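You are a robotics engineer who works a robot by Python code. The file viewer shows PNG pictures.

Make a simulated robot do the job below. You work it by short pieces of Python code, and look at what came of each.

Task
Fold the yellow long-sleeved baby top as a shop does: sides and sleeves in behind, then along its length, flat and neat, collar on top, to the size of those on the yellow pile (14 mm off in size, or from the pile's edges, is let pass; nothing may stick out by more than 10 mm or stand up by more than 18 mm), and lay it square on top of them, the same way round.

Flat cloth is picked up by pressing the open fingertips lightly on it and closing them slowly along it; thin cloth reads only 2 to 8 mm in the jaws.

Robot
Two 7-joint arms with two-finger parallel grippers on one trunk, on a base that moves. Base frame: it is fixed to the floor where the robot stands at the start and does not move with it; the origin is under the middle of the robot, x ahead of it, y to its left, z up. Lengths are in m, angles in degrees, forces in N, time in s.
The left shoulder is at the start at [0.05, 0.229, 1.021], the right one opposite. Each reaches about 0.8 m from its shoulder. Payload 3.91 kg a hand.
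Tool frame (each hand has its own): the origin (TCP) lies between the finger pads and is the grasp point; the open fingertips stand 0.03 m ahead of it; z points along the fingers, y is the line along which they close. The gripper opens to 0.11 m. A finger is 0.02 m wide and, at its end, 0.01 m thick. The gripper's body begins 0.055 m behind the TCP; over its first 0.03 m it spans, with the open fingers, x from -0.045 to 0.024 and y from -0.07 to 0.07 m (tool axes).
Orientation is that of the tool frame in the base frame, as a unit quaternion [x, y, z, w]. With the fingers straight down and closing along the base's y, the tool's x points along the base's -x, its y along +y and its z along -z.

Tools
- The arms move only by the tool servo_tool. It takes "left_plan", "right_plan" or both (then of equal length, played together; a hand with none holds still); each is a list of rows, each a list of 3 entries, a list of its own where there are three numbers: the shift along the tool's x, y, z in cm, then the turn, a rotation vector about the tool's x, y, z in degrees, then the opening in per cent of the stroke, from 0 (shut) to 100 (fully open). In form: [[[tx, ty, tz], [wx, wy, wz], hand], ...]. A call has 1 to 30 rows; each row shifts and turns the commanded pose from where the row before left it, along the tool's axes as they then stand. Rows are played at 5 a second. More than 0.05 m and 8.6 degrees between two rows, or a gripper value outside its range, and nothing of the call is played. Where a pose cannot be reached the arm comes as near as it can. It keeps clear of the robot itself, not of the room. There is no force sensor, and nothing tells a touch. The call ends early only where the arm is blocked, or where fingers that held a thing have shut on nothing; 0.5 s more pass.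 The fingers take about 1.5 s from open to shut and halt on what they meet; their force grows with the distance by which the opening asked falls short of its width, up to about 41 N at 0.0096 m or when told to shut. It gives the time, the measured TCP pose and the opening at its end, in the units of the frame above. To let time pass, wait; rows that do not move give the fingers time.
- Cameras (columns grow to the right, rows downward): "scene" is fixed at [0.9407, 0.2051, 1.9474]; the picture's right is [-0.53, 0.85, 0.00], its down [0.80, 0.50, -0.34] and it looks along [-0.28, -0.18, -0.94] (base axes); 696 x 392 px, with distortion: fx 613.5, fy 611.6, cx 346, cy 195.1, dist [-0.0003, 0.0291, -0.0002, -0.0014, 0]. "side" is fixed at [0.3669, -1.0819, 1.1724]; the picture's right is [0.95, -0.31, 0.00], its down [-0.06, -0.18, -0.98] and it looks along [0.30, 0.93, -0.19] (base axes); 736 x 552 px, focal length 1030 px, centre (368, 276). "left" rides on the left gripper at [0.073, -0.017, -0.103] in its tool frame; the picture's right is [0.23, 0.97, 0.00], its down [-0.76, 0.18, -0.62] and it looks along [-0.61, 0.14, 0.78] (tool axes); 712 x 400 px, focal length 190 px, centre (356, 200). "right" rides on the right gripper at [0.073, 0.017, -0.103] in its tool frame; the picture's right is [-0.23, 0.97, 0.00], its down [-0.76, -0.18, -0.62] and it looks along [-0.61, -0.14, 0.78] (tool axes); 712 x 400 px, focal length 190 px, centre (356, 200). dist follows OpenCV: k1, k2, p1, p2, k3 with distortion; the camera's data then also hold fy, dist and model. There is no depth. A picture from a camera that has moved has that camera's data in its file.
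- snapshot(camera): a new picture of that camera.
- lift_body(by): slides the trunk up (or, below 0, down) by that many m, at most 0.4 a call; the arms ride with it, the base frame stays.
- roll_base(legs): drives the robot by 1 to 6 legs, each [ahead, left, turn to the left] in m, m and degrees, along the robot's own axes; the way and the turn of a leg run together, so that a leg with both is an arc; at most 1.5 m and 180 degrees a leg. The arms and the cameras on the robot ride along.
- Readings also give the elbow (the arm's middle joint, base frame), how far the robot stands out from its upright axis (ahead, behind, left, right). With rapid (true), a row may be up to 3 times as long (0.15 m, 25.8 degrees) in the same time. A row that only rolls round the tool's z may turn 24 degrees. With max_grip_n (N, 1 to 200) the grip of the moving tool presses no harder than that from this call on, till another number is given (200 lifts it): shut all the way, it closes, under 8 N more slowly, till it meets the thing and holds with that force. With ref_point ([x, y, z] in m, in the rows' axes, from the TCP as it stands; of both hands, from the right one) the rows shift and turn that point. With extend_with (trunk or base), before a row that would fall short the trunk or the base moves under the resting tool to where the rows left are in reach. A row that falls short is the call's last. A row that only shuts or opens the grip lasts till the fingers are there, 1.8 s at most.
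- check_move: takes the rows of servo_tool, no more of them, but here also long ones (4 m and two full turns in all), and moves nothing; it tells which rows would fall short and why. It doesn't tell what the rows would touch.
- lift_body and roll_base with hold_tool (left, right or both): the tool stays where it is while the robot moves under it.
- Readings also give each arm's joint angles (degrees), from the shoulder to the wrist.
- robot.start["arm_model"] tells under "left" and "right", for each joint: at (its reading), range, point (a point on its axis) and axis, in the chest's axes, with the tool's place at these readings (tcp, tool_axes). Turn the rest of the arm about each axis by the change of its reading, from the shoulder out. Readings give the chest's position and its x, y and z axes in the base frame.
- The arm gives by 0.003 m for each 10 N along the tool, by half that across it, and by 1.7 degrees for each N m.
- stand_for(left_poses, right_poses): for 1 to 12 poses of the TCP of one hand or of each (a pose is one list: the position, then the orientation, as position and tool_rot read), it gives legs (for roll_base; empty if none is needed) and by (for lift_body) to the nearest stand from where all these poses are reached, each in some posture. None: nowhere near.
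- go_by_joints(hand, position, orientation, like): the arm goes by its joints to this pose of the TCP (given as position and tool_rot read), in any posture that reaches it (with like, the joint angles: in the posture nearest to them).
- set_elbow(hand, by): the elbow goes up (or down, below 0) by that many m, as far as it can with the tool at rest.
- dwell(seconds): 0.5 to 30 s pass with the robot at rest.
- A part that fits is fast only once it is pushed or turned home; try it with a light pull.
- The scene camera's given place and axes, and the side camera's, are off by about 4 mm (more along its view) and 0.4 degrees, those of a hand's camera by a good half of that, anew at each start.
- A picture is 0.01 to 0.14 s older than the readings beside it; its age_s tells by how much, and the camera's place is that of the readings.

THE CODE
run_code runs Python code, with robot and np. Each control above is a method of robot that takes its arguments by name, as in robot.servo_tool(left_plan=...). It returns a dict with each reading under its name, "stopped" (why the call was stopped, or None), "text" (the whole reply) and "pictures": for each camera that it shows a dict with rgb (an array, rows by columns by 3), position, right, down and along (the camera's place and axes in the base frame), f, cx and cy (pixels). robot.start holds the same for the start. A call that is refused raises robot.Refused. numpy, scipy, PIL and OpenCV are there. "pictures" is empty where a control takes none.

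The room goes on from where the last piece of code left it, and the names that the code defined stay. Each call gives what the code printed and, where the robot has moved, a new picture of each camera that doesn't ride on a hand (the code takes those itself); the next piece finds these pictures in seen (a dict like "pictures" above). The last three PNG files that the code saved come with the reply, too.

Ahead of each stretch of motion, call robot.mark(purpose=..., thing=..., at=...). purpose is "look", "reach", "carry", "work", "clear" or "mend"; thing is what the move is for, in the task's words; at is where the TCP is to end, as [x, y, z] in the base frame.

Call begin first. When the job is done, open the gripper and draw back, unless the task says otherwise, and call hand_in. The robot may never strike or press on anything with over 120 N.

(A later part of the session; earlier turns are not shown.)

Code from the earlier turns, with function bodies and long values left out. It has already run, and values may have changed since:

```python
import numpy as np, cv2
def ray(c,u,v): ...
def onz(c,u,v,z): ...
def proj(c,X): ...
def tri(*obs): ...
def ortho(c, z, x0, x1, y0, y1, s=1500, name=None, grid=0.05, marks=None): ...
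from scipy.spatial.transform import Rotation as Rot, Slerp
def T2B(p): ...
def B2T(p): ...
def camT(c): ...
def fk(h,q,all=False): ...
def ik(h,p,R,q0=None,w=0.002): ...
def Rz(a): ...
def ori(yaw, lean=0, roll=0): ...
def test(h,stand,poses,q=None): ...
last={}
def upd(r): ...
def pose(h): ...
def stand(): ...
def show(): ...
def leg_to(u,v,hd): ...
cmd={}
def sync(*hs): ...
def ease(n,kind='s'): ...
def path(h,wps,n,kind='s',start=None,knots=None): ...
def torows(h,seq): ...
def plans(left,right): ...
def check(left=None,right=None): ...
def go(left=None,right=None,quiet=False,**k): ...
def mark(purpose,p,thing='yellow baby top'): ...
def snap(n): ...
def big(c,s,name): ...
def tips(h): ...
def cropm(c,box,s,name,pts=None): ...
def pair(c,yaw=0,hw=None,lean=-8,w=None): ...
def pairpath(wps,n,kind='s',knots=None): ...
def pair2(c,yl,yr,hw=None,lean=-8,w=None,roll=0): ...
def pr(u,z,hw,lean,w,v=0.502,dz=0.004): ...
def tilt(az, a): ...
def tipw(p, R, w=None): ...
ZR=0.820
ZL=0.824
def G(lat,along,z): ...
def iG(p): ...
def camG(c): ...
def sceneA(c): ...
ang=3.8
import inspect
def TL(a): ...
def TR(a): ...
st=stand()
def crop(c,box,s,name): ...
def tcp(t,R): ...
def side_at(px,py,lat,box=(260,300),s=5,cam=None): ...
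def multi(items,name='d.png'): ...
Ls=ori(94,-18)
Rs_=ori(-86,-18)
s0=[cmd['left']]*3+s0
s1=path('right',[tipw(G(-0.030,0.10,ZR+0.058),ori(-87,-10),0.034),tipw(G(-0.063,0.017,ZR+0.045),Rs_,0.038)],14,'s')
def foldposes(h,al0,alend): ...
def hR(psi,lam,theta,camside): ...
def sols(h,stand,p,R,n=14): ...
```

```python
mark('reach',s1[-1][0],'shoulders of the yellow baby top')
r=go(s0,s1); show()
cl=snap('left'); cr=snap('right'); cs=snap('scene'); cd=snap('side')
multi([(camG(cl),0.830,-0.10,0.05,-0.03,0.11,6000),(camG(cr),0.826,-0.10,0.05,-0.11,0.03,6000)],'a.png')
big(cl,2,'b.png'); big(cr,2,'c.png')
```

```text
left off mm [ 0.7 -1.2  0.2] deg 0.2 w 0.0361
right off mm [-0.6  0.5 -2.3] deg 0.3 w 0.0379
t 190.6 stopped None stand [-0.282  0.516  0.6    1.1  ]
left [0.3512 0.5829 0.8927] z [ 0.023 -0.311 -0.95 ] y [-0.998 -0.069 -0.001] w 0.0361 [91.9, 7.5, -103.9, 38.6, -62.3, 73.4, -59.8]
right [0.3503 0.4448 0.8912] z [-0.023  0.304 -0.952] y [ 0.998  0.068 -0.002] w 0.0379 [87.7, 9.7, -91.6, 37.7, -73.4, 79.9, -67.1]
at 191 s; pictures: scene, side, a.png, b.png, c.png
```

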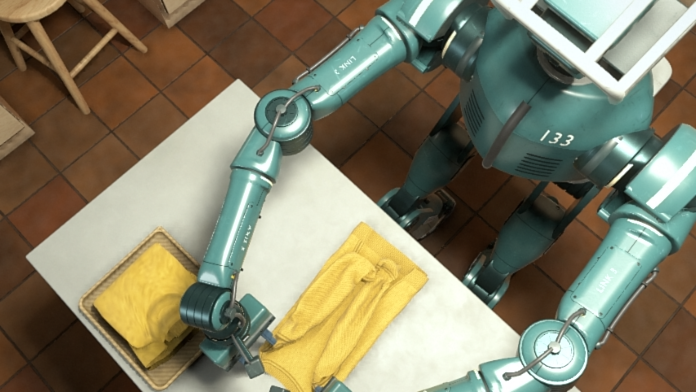

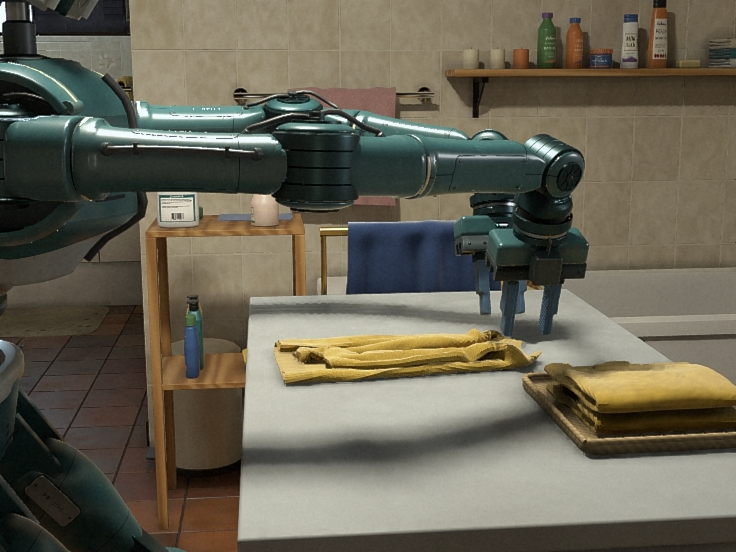

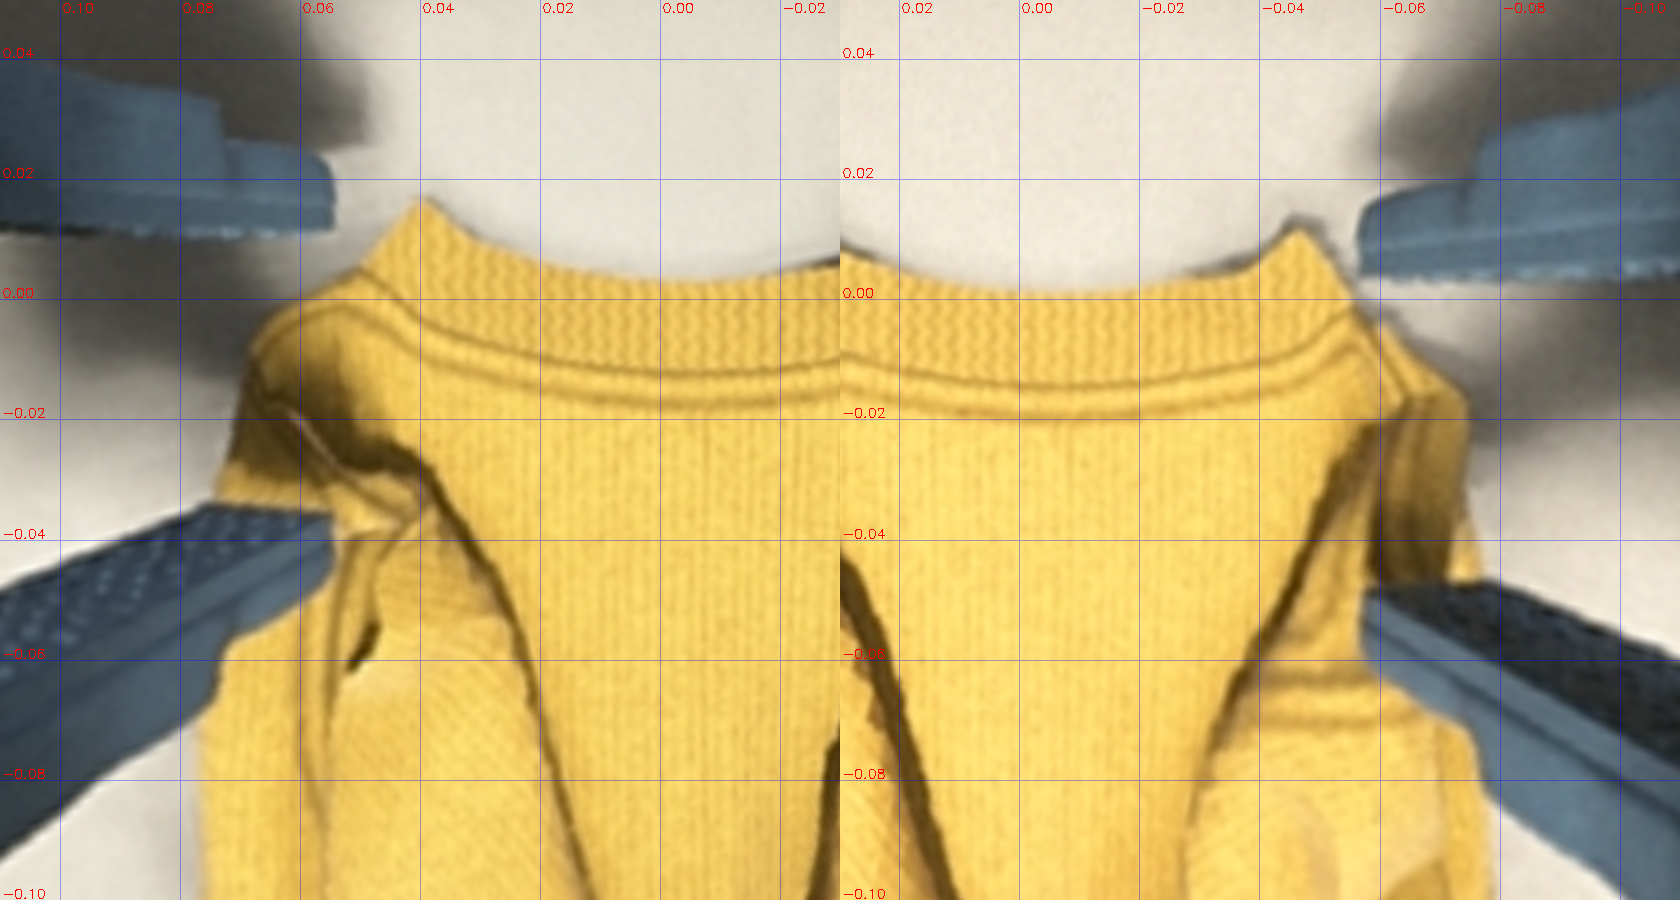

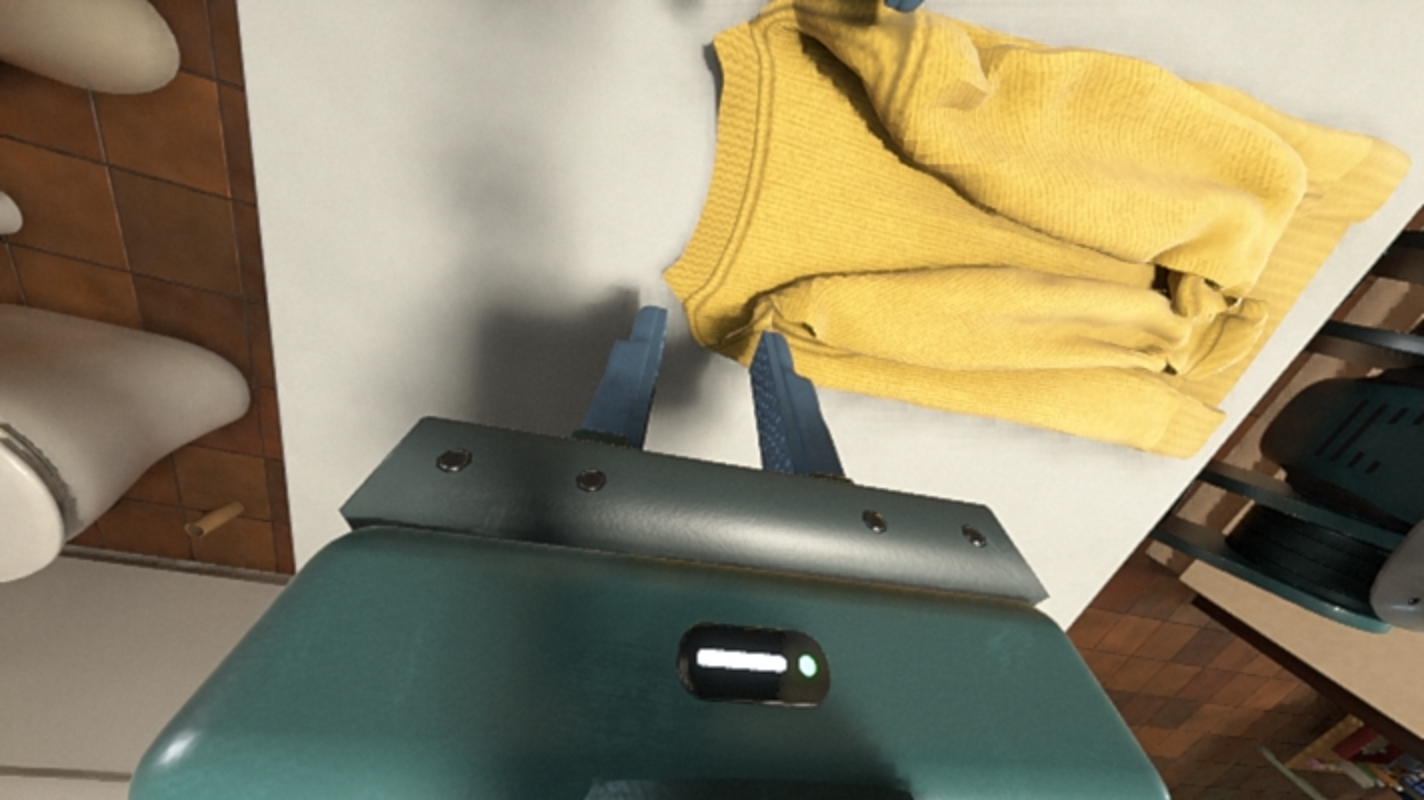

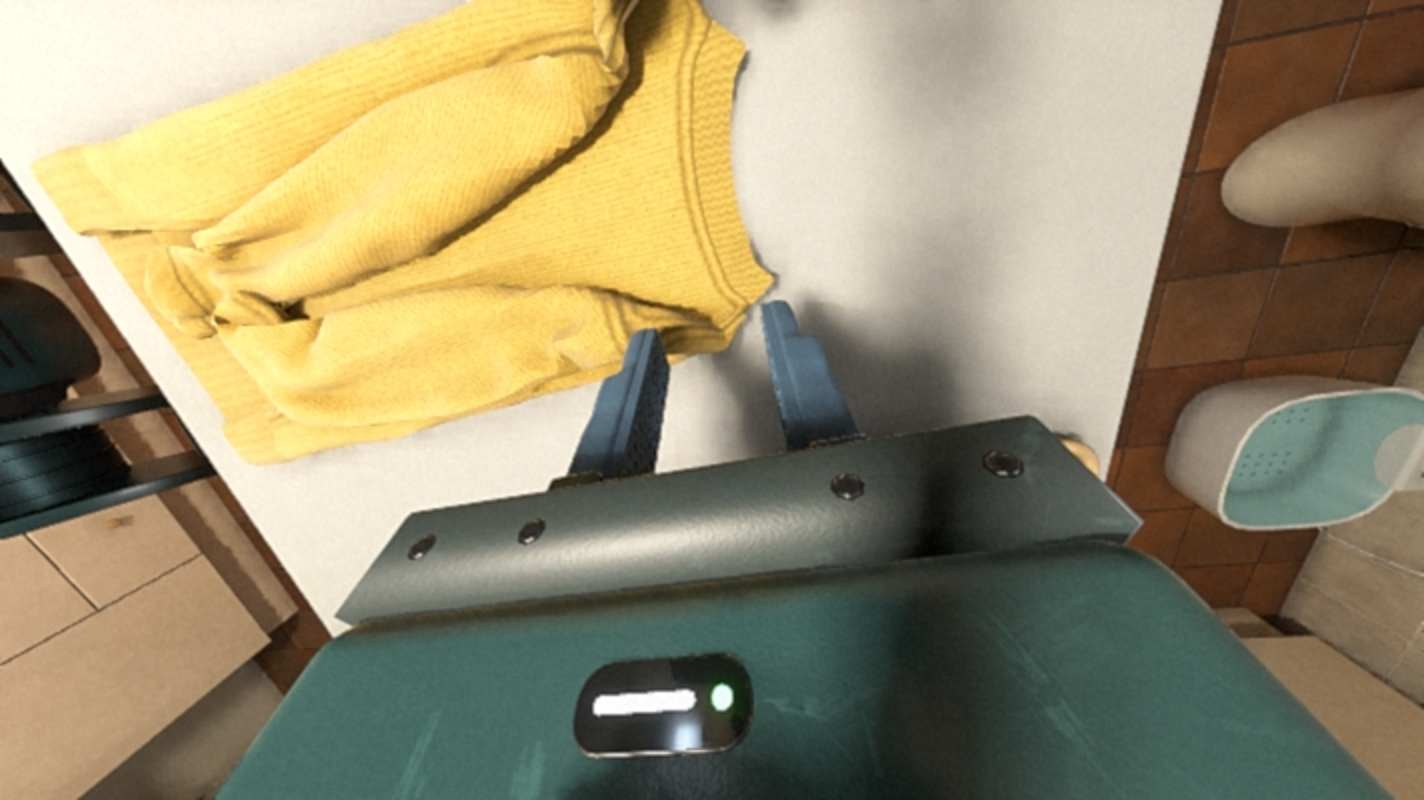

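```python
Lg=tilt(180+ang,4)@Ls; Rg=tilt(180+ang,4)@Rs_
s0=path('left',[tipw(G(0.057,0.005,ZL+0.018),Lg,0.038),tipw(G(0.057,0.005,ZL+0.003),Lg,0.038)],7,'s')
s1=path('right',[tipw(G(-0.061,0.010,ZR+0.020),Rg,0.040),tipw(G(-0.061,0.010,ZR+0.004),Rg,0.040)],7,'s')
s0+=path('left',[tipw(G(0.057,0.0225,ZL+0.0042),Lg,0.0)],10,'l',start=s0[-1])
s1+=path('right',[tipw(G(-0.061,0.0285,ZR+0.0052),Rg,0.0)],10,'l',start=s1[-1])
check(s0,s1)
mark('reach',s1[-1][0],'shoulders of the yellow baby top')
r=go(s0,s1); show()
cl=snap('left'); cr=snap('right'); cs=snap('scene'); cd=snap('side')
crop(cd,(400,290,600,400),7,'a.png')
big(cl,2,'b.png'); big(cr,2,'c.png')
```

```text
left_plan 17 max step cm 0.7 deg 1.2
right_plan 17 max step cm 0.8 deg 1.2
right hand would fall short: row 5 (row 5: joint 4 at its end (1 is at the shoulder); short by 0.008 m and 0.0 degrees; another posture of the arm reaches the last pose; with extend_with the robot looks for a place from which the rows are in reach)
left off mm [18.3 -0.4  8. ] deg 0.2 w 0.0361
right off mm [16.1  1.2 14. ] deg 0.1 w 0.041
t 192.1 stopped None stand [-0.282  0.516  0.6    1.101]
left [0.3565 0.5818 0.8647] z [-0.048 -0.312 -0.949] y [-0.995 -0.066  0.072] w 0.0361 [86.7, -1.8, -102.9, 18.6, -60.6, 79.7, -68.8]
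right [0.3574 0.4468 0.8677] z [-0.088  0.305 -0.948] y [ 0.995  0.07  -0.07 ] w 0.041 [85.0, -7.5, -92.8, 2.5, -69.7, 87.0, -84.1]
at 192 s; pictures: scene, side, a.png, b.png, c.png
```

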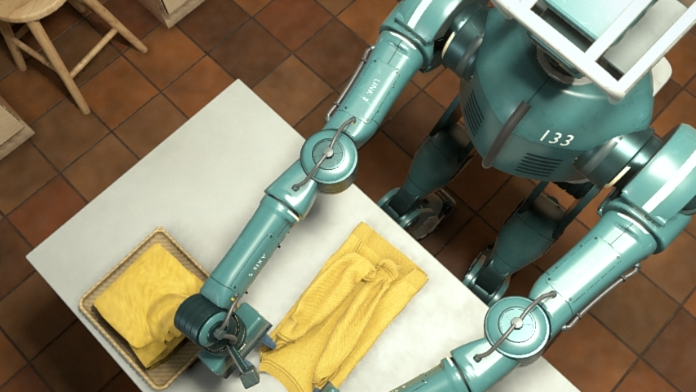

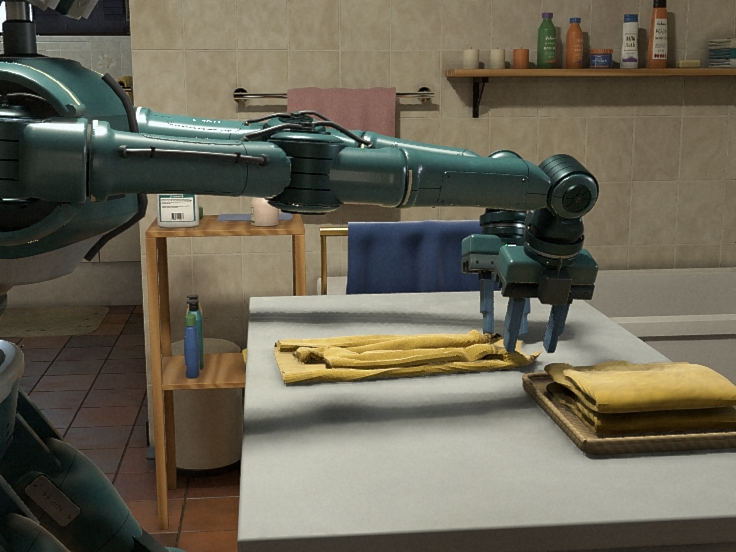

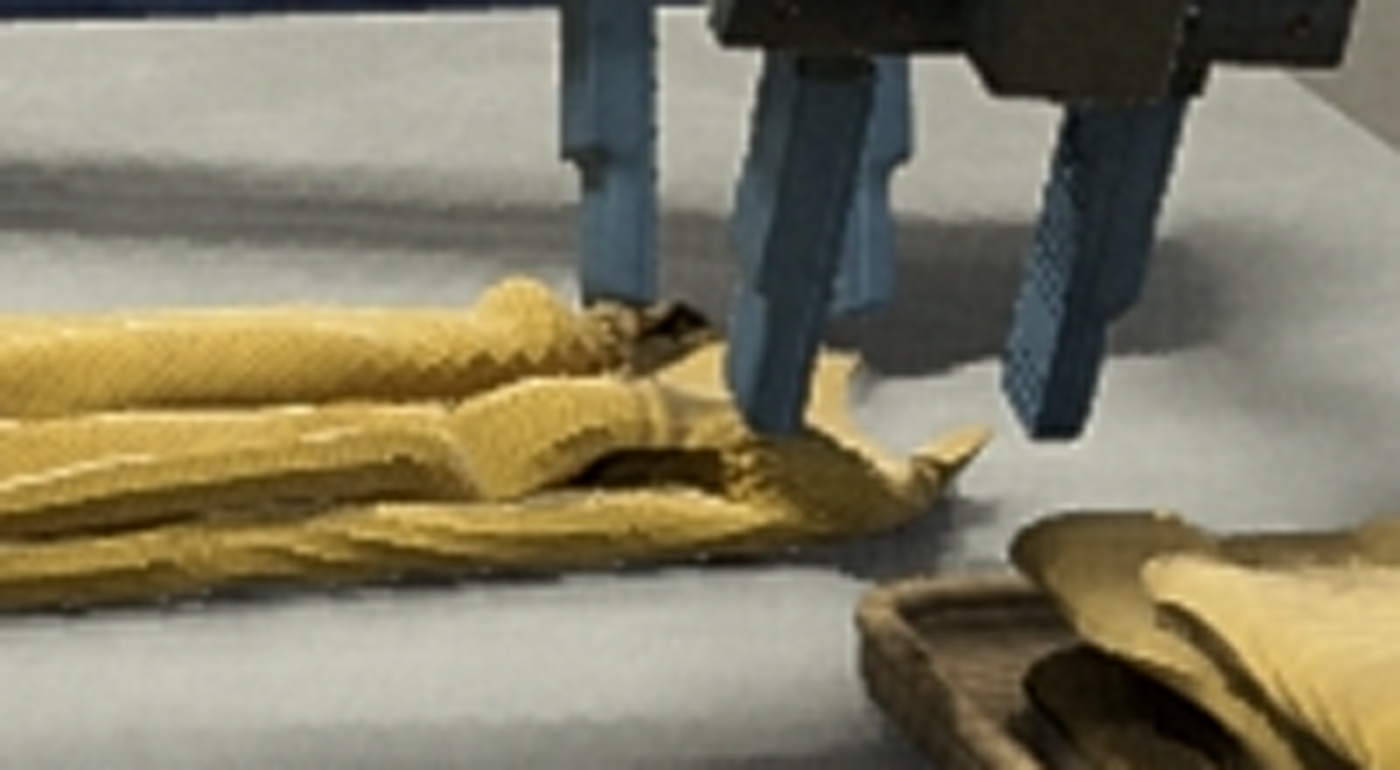

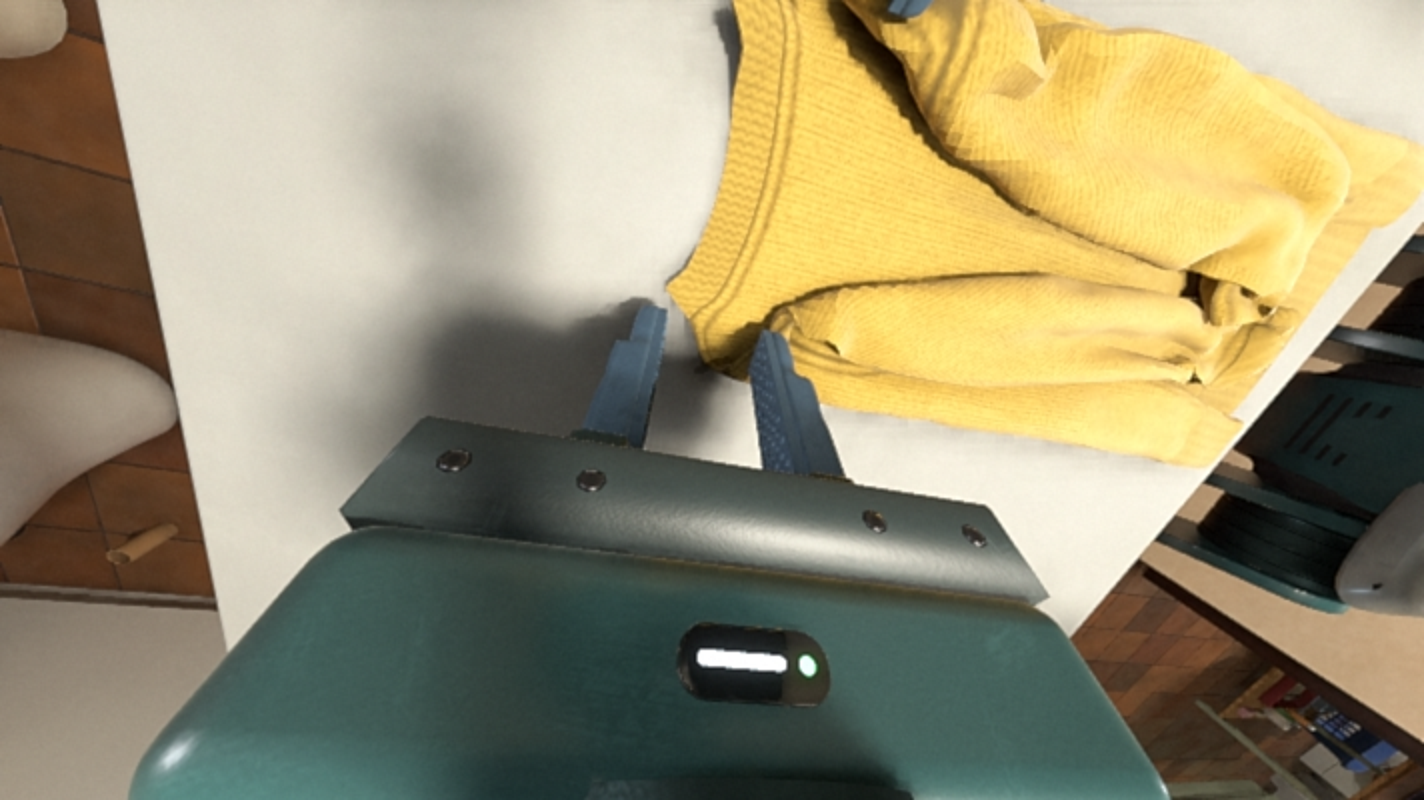

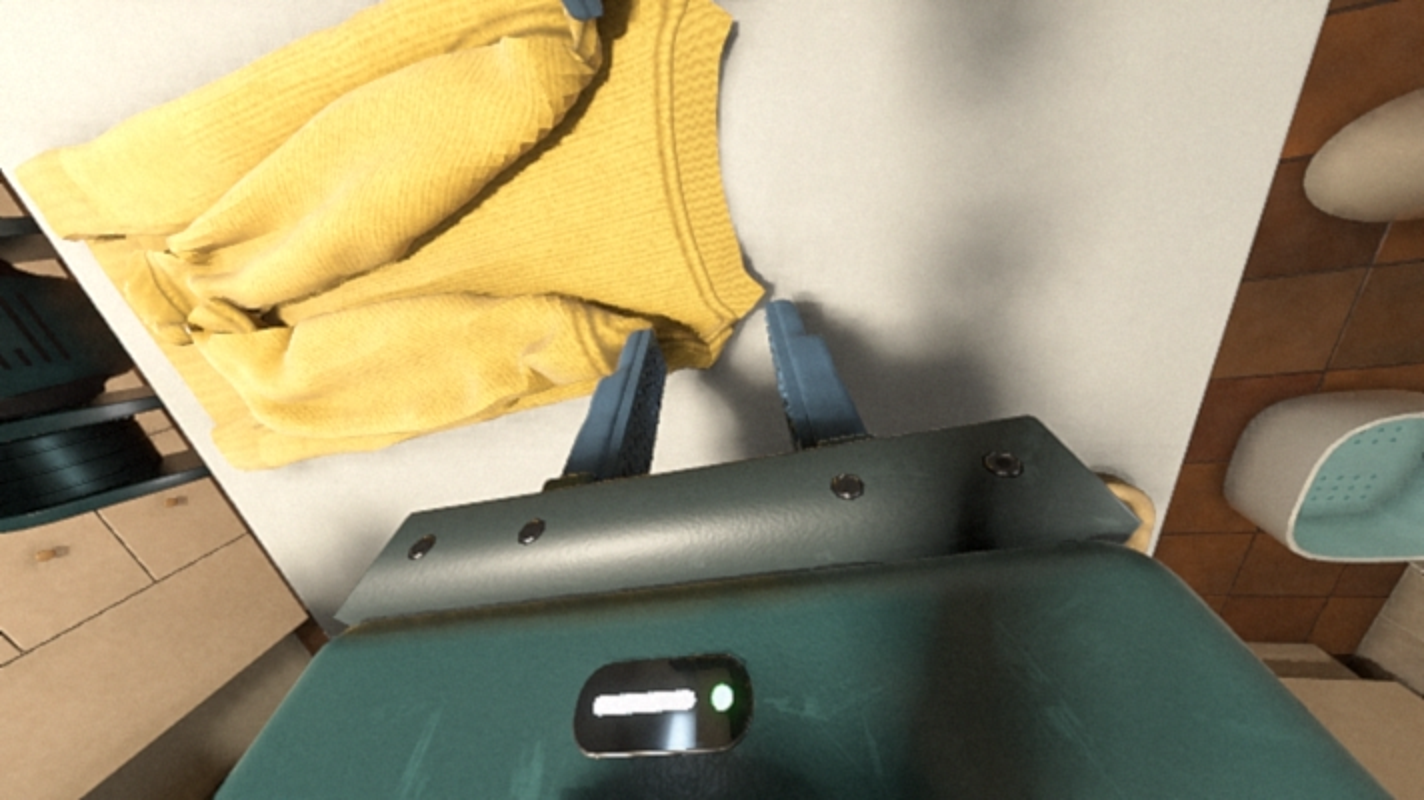

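```python
print(r['text'])
for h,s in(('left',s0),('right',s1)):
    print(h,np.round(pose(h)[0],4),[np.round(x[0],4) for x in s[3:6]])
```

```text
clock: 192.1
left_position: [0.9718, 0.1562, 0.8647]
left_tool_rot: [-0.65, 0.743, -0.075, -0.141]
left_grip_width: 0.0361
left_joint angles: [86.7, -1.8, -102.9, 18.6, -60.6, 79.7, -68.8]
left_elbow: [0.7279, 0.351, 1.0791]
right_position: [0.9444, 0.024, 0.8677]
right_tool_rot: [0.749, 0.643, 0.096, -0.129]
right_grip_width: 0.041
right_joint angles: [85.0, -7.5, -92.8, 2.5, -69.7, 87.0, -84.1]
right_elbow: [0.65, -0.008, 1.073]
right hand out of reach, approached as far as the arm can: row 5 (row 5: joint 4 at its end (1 is at the shoulder); short by 0.008 m and 0.0 degrees)
left joints allow a turn about the tool's z of: [100.0, -240.0]
right joints allow a turn about the tool's z of: [250.0, -90.0]
trunk travel left (down, up): [-0.321, 0.182]
robot x, y, heading: [0.3339, 0.2254, -11.5]
stands out: [0.7, 0.3, 0.3, 0.3]
chest position: [0.3373, 0.227, 1.1009]
chest axes: [[0.98, -0.199, 0.0], [0.199, 0.98, -0.0001], [0.0, 0.0001, 1.0]]
left [0.3565 0.5818 0.8647] [array([0.3556, 0.5834, 0.8708]), array([0.3556, 0.5834, 0.8642]), array([0.3556, 0.5834, 0.8589])]
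right [0.3574 0.4468 0.8677] [array([0.3597, 0.4469, 0.8698]), array([0.3597, 0.4469, 0.8625]), array([0.3597, 0.4469, 0.8564])]
at 192 s; pictures: none, as the robot has not moved
```

```python
cmd['left']=s0[4]; sync('right'); cmd['right']=(cmd['right'][0],s1[4][1],0.040)
def ok(left=None,right=None):
    t=robot.check_move(**plans(left,right))['text']
    if 'every row is in reach' not in t: raise RuntimeError(t)
Lg=tilt(180+ang,2)@Ls; Rg=Rs_
s0=path('left',[tipw(G(0.057,0.005,ZL+0.010),Lg,0.038)],3,'s')
s1=path('right',[tipw(G(-0.061,0.011,ZR+0.014),Rg,0.040)],3,'s')
ok(s0,s1); r=go(s0,s1)
off=pose('right')[0]-cmd['right'][0]
if off[2]<-0.004: cmd['right']=(cmd['right'][0]+np.array([0.0023,0,-0.0052]),cmd['right'][1],0.040); print('old aim kept')
s0=path('left',[tipw(G(0.057,0.005,ZL+0.0035),Lg,0.038)],3,'s')
s1=path('right',[tipw(G(-0.061,0.011,ZR+0.005),Rg,0.040)],3,'s')
s0+=path('left',[tipw(G(0.057,0.0225,ZL+0.0042),Lg,0.0)],10,'l',start=s0[-1])
s1+=path('right',[tipw(G(-0.061,0.0295,ZR+0.0052),Rg,0.0)],10,'l',start=s1[-1])
ok(s0,s1); r=go(s0,s1); show()
cl=snap('left'); cr=snap('right'); cs=snap('scene'); cd=snap('side')
crop(cd,(400,290,600,400),7,'a.png')
big(cl,2,'b.png'); big(cr,2,'c.png')
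```

```text
left off mm [ 0.2 -2.5 -0. ] deg 0.2 w 0.0361
right off mm [-0.3 -0.   0.2] deg 0.4 w 0.041
left off mm [ 0.6 -1.3  2.1] deg 0.5 w 0.0021
right off mm [ 0.9 -0.4  0.6] deg 0.5 w 0.0007
t 195.8 stopped None stand [-0.282  0.516  0.6    1.101]
left [0.3377 0.5809 0.8588] z [-0.009 -0.319 -0.948] y [-0.997 -0.071  0.033] w 0.0021 [88.8, 8.9, -104.2, 41.9, -62.9, 70.8, -58.4]
right [0.3392 0.4451 0.8543] z [-0.016  0.305 -0.952] y [0.997 0.073 0.007] w 0.0007 [85.1, 12.4, -94.5, 43.7, -73.2, 74.5, -65.4]
at 196 s; pictures: scene, side, a.png, b.png, c.png
```

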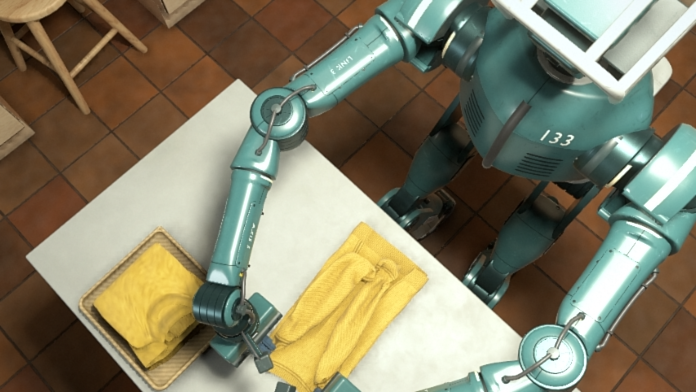

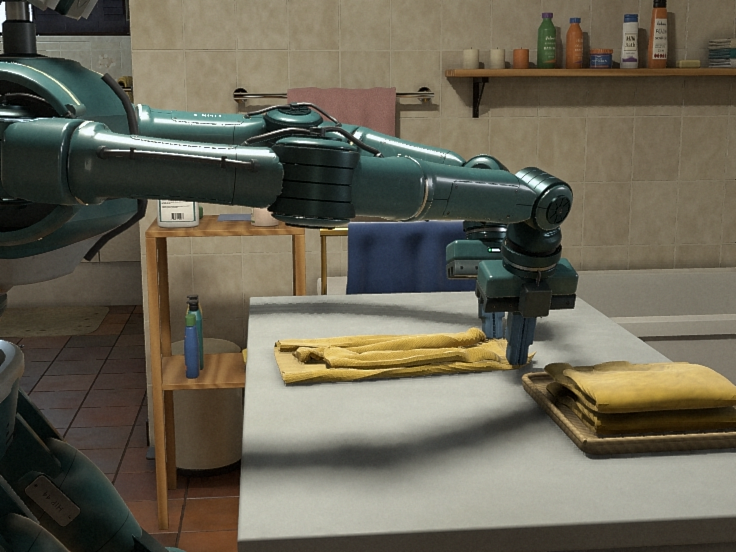

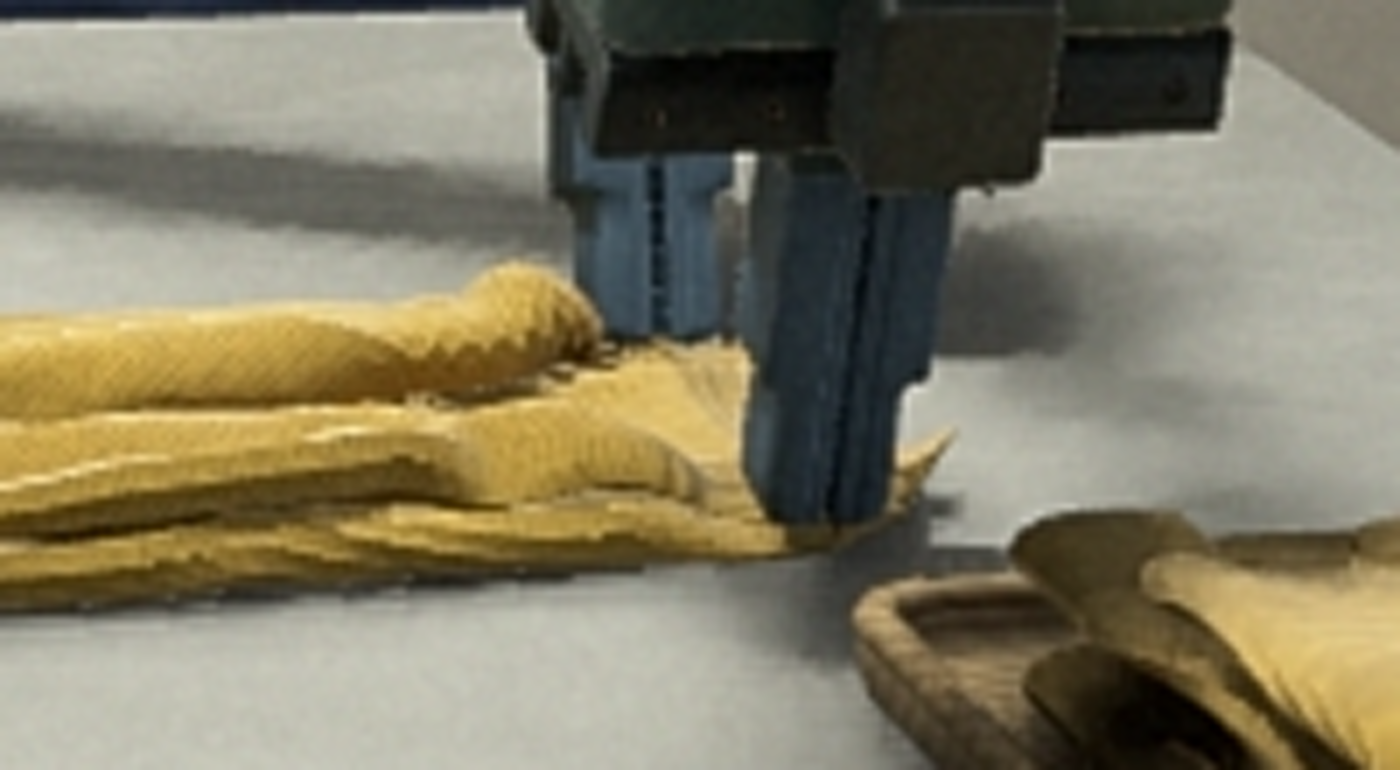

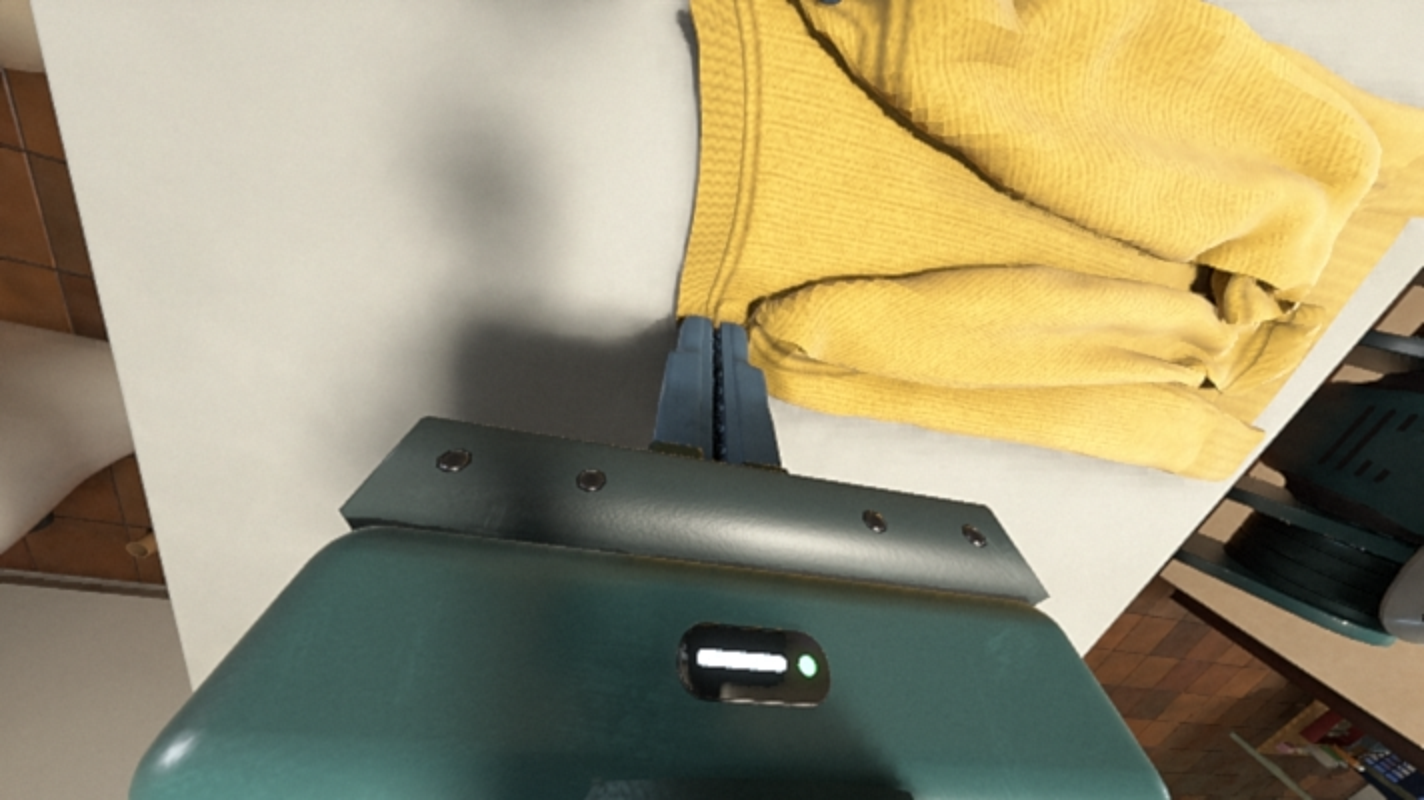

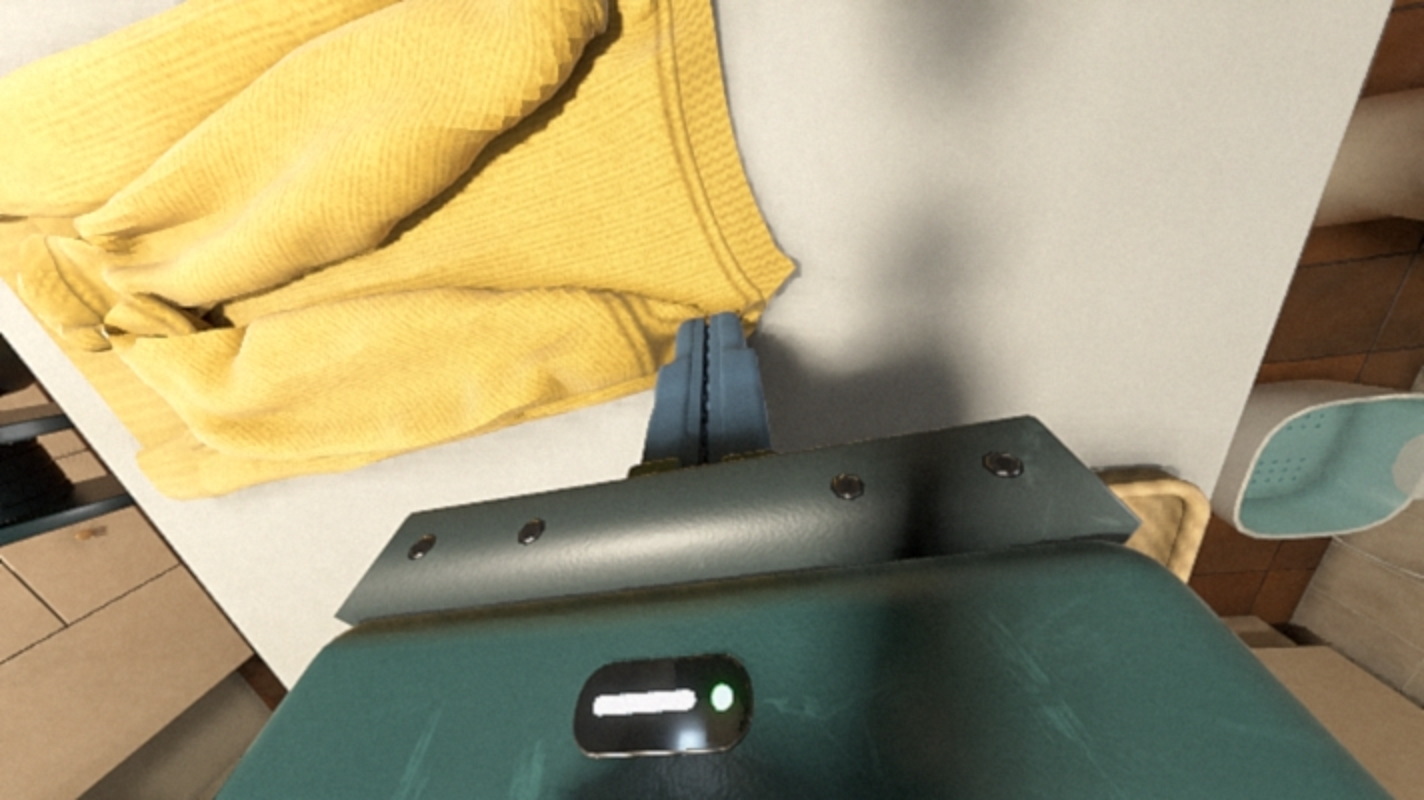

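```python
multi([(camG(cl),0.827,-0.10,0.05,-0.03,0.11,6000),(camG(cr),0.824,-0.10,0.05,-0.11,0.03,6000)],'a.png')
crop(cl,(300,100,420,200),10,'b.png')
ortho(camG(sceneA(cs)),0.826,-0.12,0.04,-0.12,0.10,5000,'c.png',grid=0.02)
```

```text
at 196 s; pictures: a.png, b.png, c.png
```

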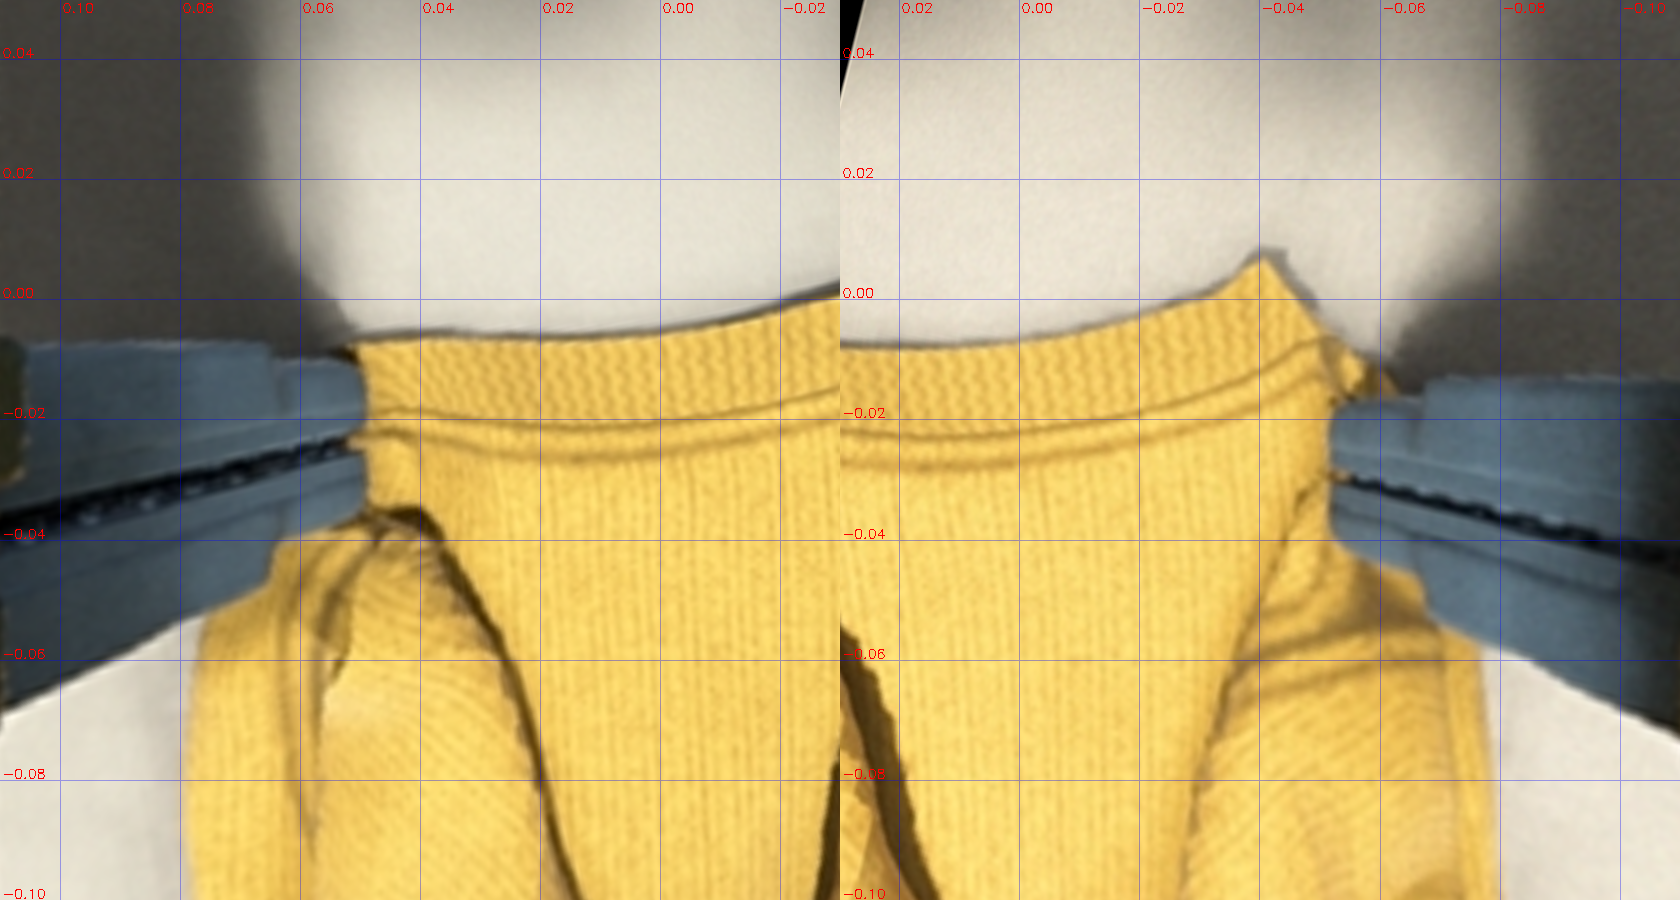

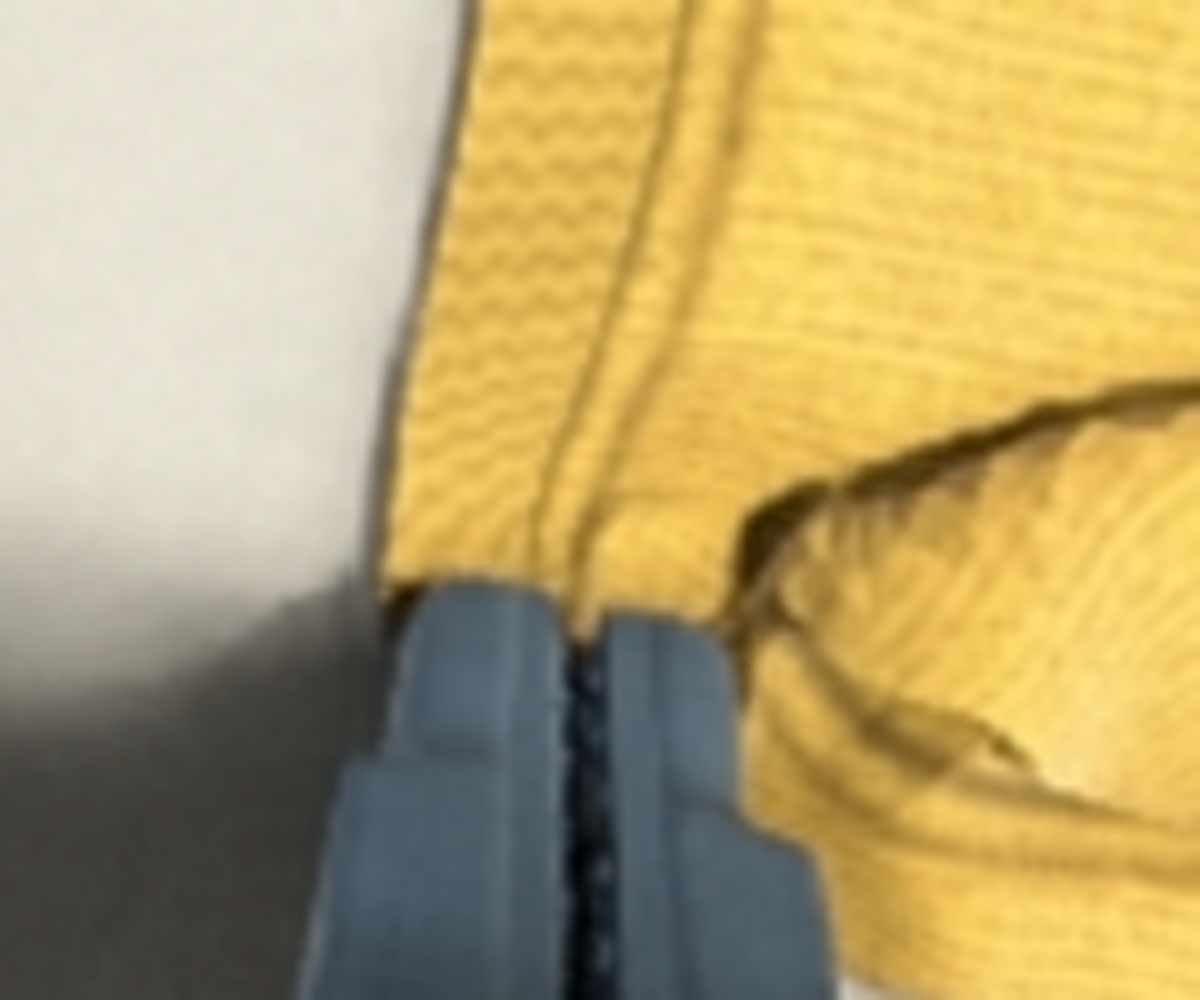

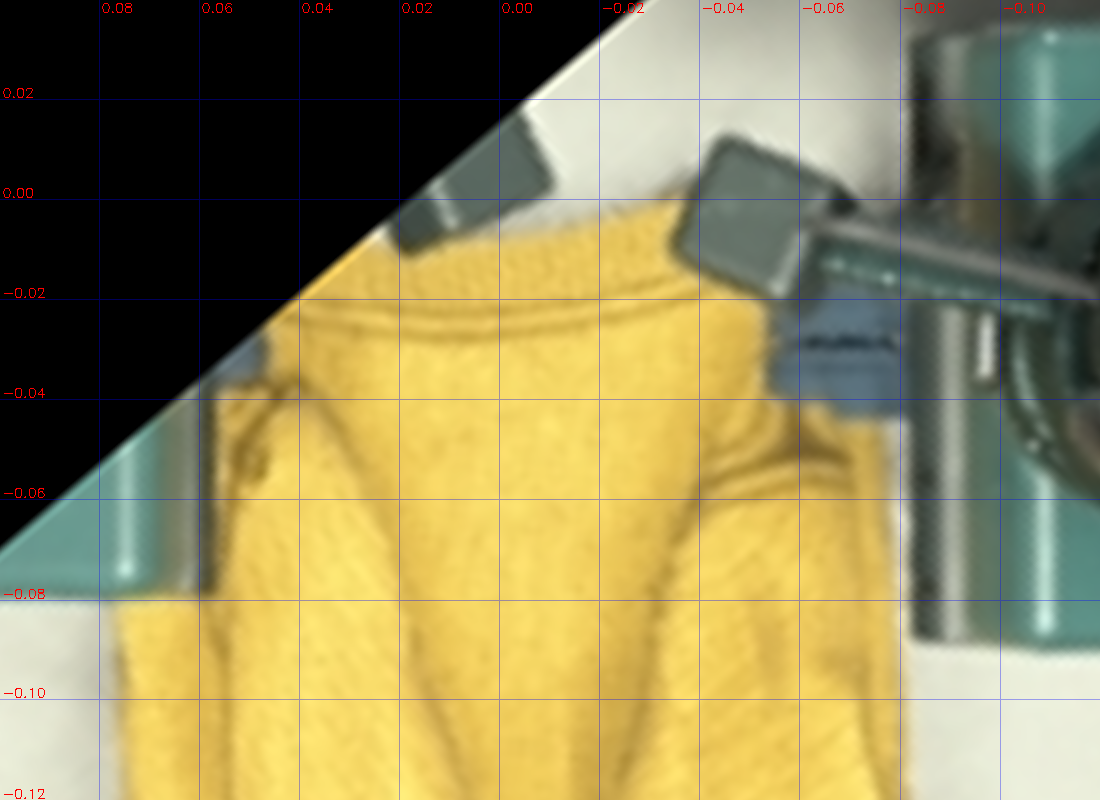

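```python
Rg=tilt(180+ang,5)@ori(-86,-18)
Lg2=ori(94,-23)
mark('mend',G(-0.047,0.006,0.86),'right shoulder of the yellow baby top')
s0=path('left',[tipw(G(0.058,0.0225,ZL+0.011),Lg2,0.0)],4,'s')
s1=path('right',[tipw(G(-0.060,0.029,ZR+0.030),Rs_,0.016)],4,'s')
ok(s0,s1); r=go(s0,s1)
keep={h:cmd[h] for h in cmd}
r=upd(robot.roll_base(legs=[leg_to(-0.245,0.516,0.6)],hold_tool='both')); print(r['stopped'])
for h in keep: print(h,np.round((pose(h)[0]-keep[h][0])*1000,1))
sync()
s1=path('right',[tipw(G(-0.048,0.006,ZR+0.028),Rg,0.040)],6,'s')
ok(None,s1); r=go(None,s1); show()
cl=snap('left'); cr=snap('right'); cs=snap('scene'); cd=snap('side')
multi([(camG(cl),0.830,-0.10,0.05,-0.03,0.11,6000),(camG(cr),0.828,-0.10,0.05,-0.11,0.03,6000)],'a.png')
crop(cd,(400,290,600,400),7,'b.png')
```

```text
left off mm [ 0.6 -1.2  0.4] deg 0.2 w 0.0021
right off mm [ 0.6 -0.1 -0.1] deg 0.5 w 0.0164
None
left [-1.3 -0.9 -0.2]
right [-1.  -0.1 -0.2]
right off mm [-0.4  0.3  0.7] deg 0.2 w 0.0403
t 200.3 stopped None stand [-0.246  0.521  0.4    1.101]
left [0.3349 0.5847 0.8625] z [ 0.029 -0.39  -0.92 ] y [-0.998 -0.067 -0.003] w 0.0021 [91.3, 20.6, -105.5, 64.8, -64.5, 60.9, -50.1]
right [0.363  0.4604 0.8771] z [-0.103  0.304 -0.947] y [ 0.994  0.072 -0.085] w 0.0403 [86.8, 9.5, -93.3, 40.6, -70.7, 81.1, -63.8]
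at 200 s; pictures: scene, side, tmp.png, a.png, b.png
```

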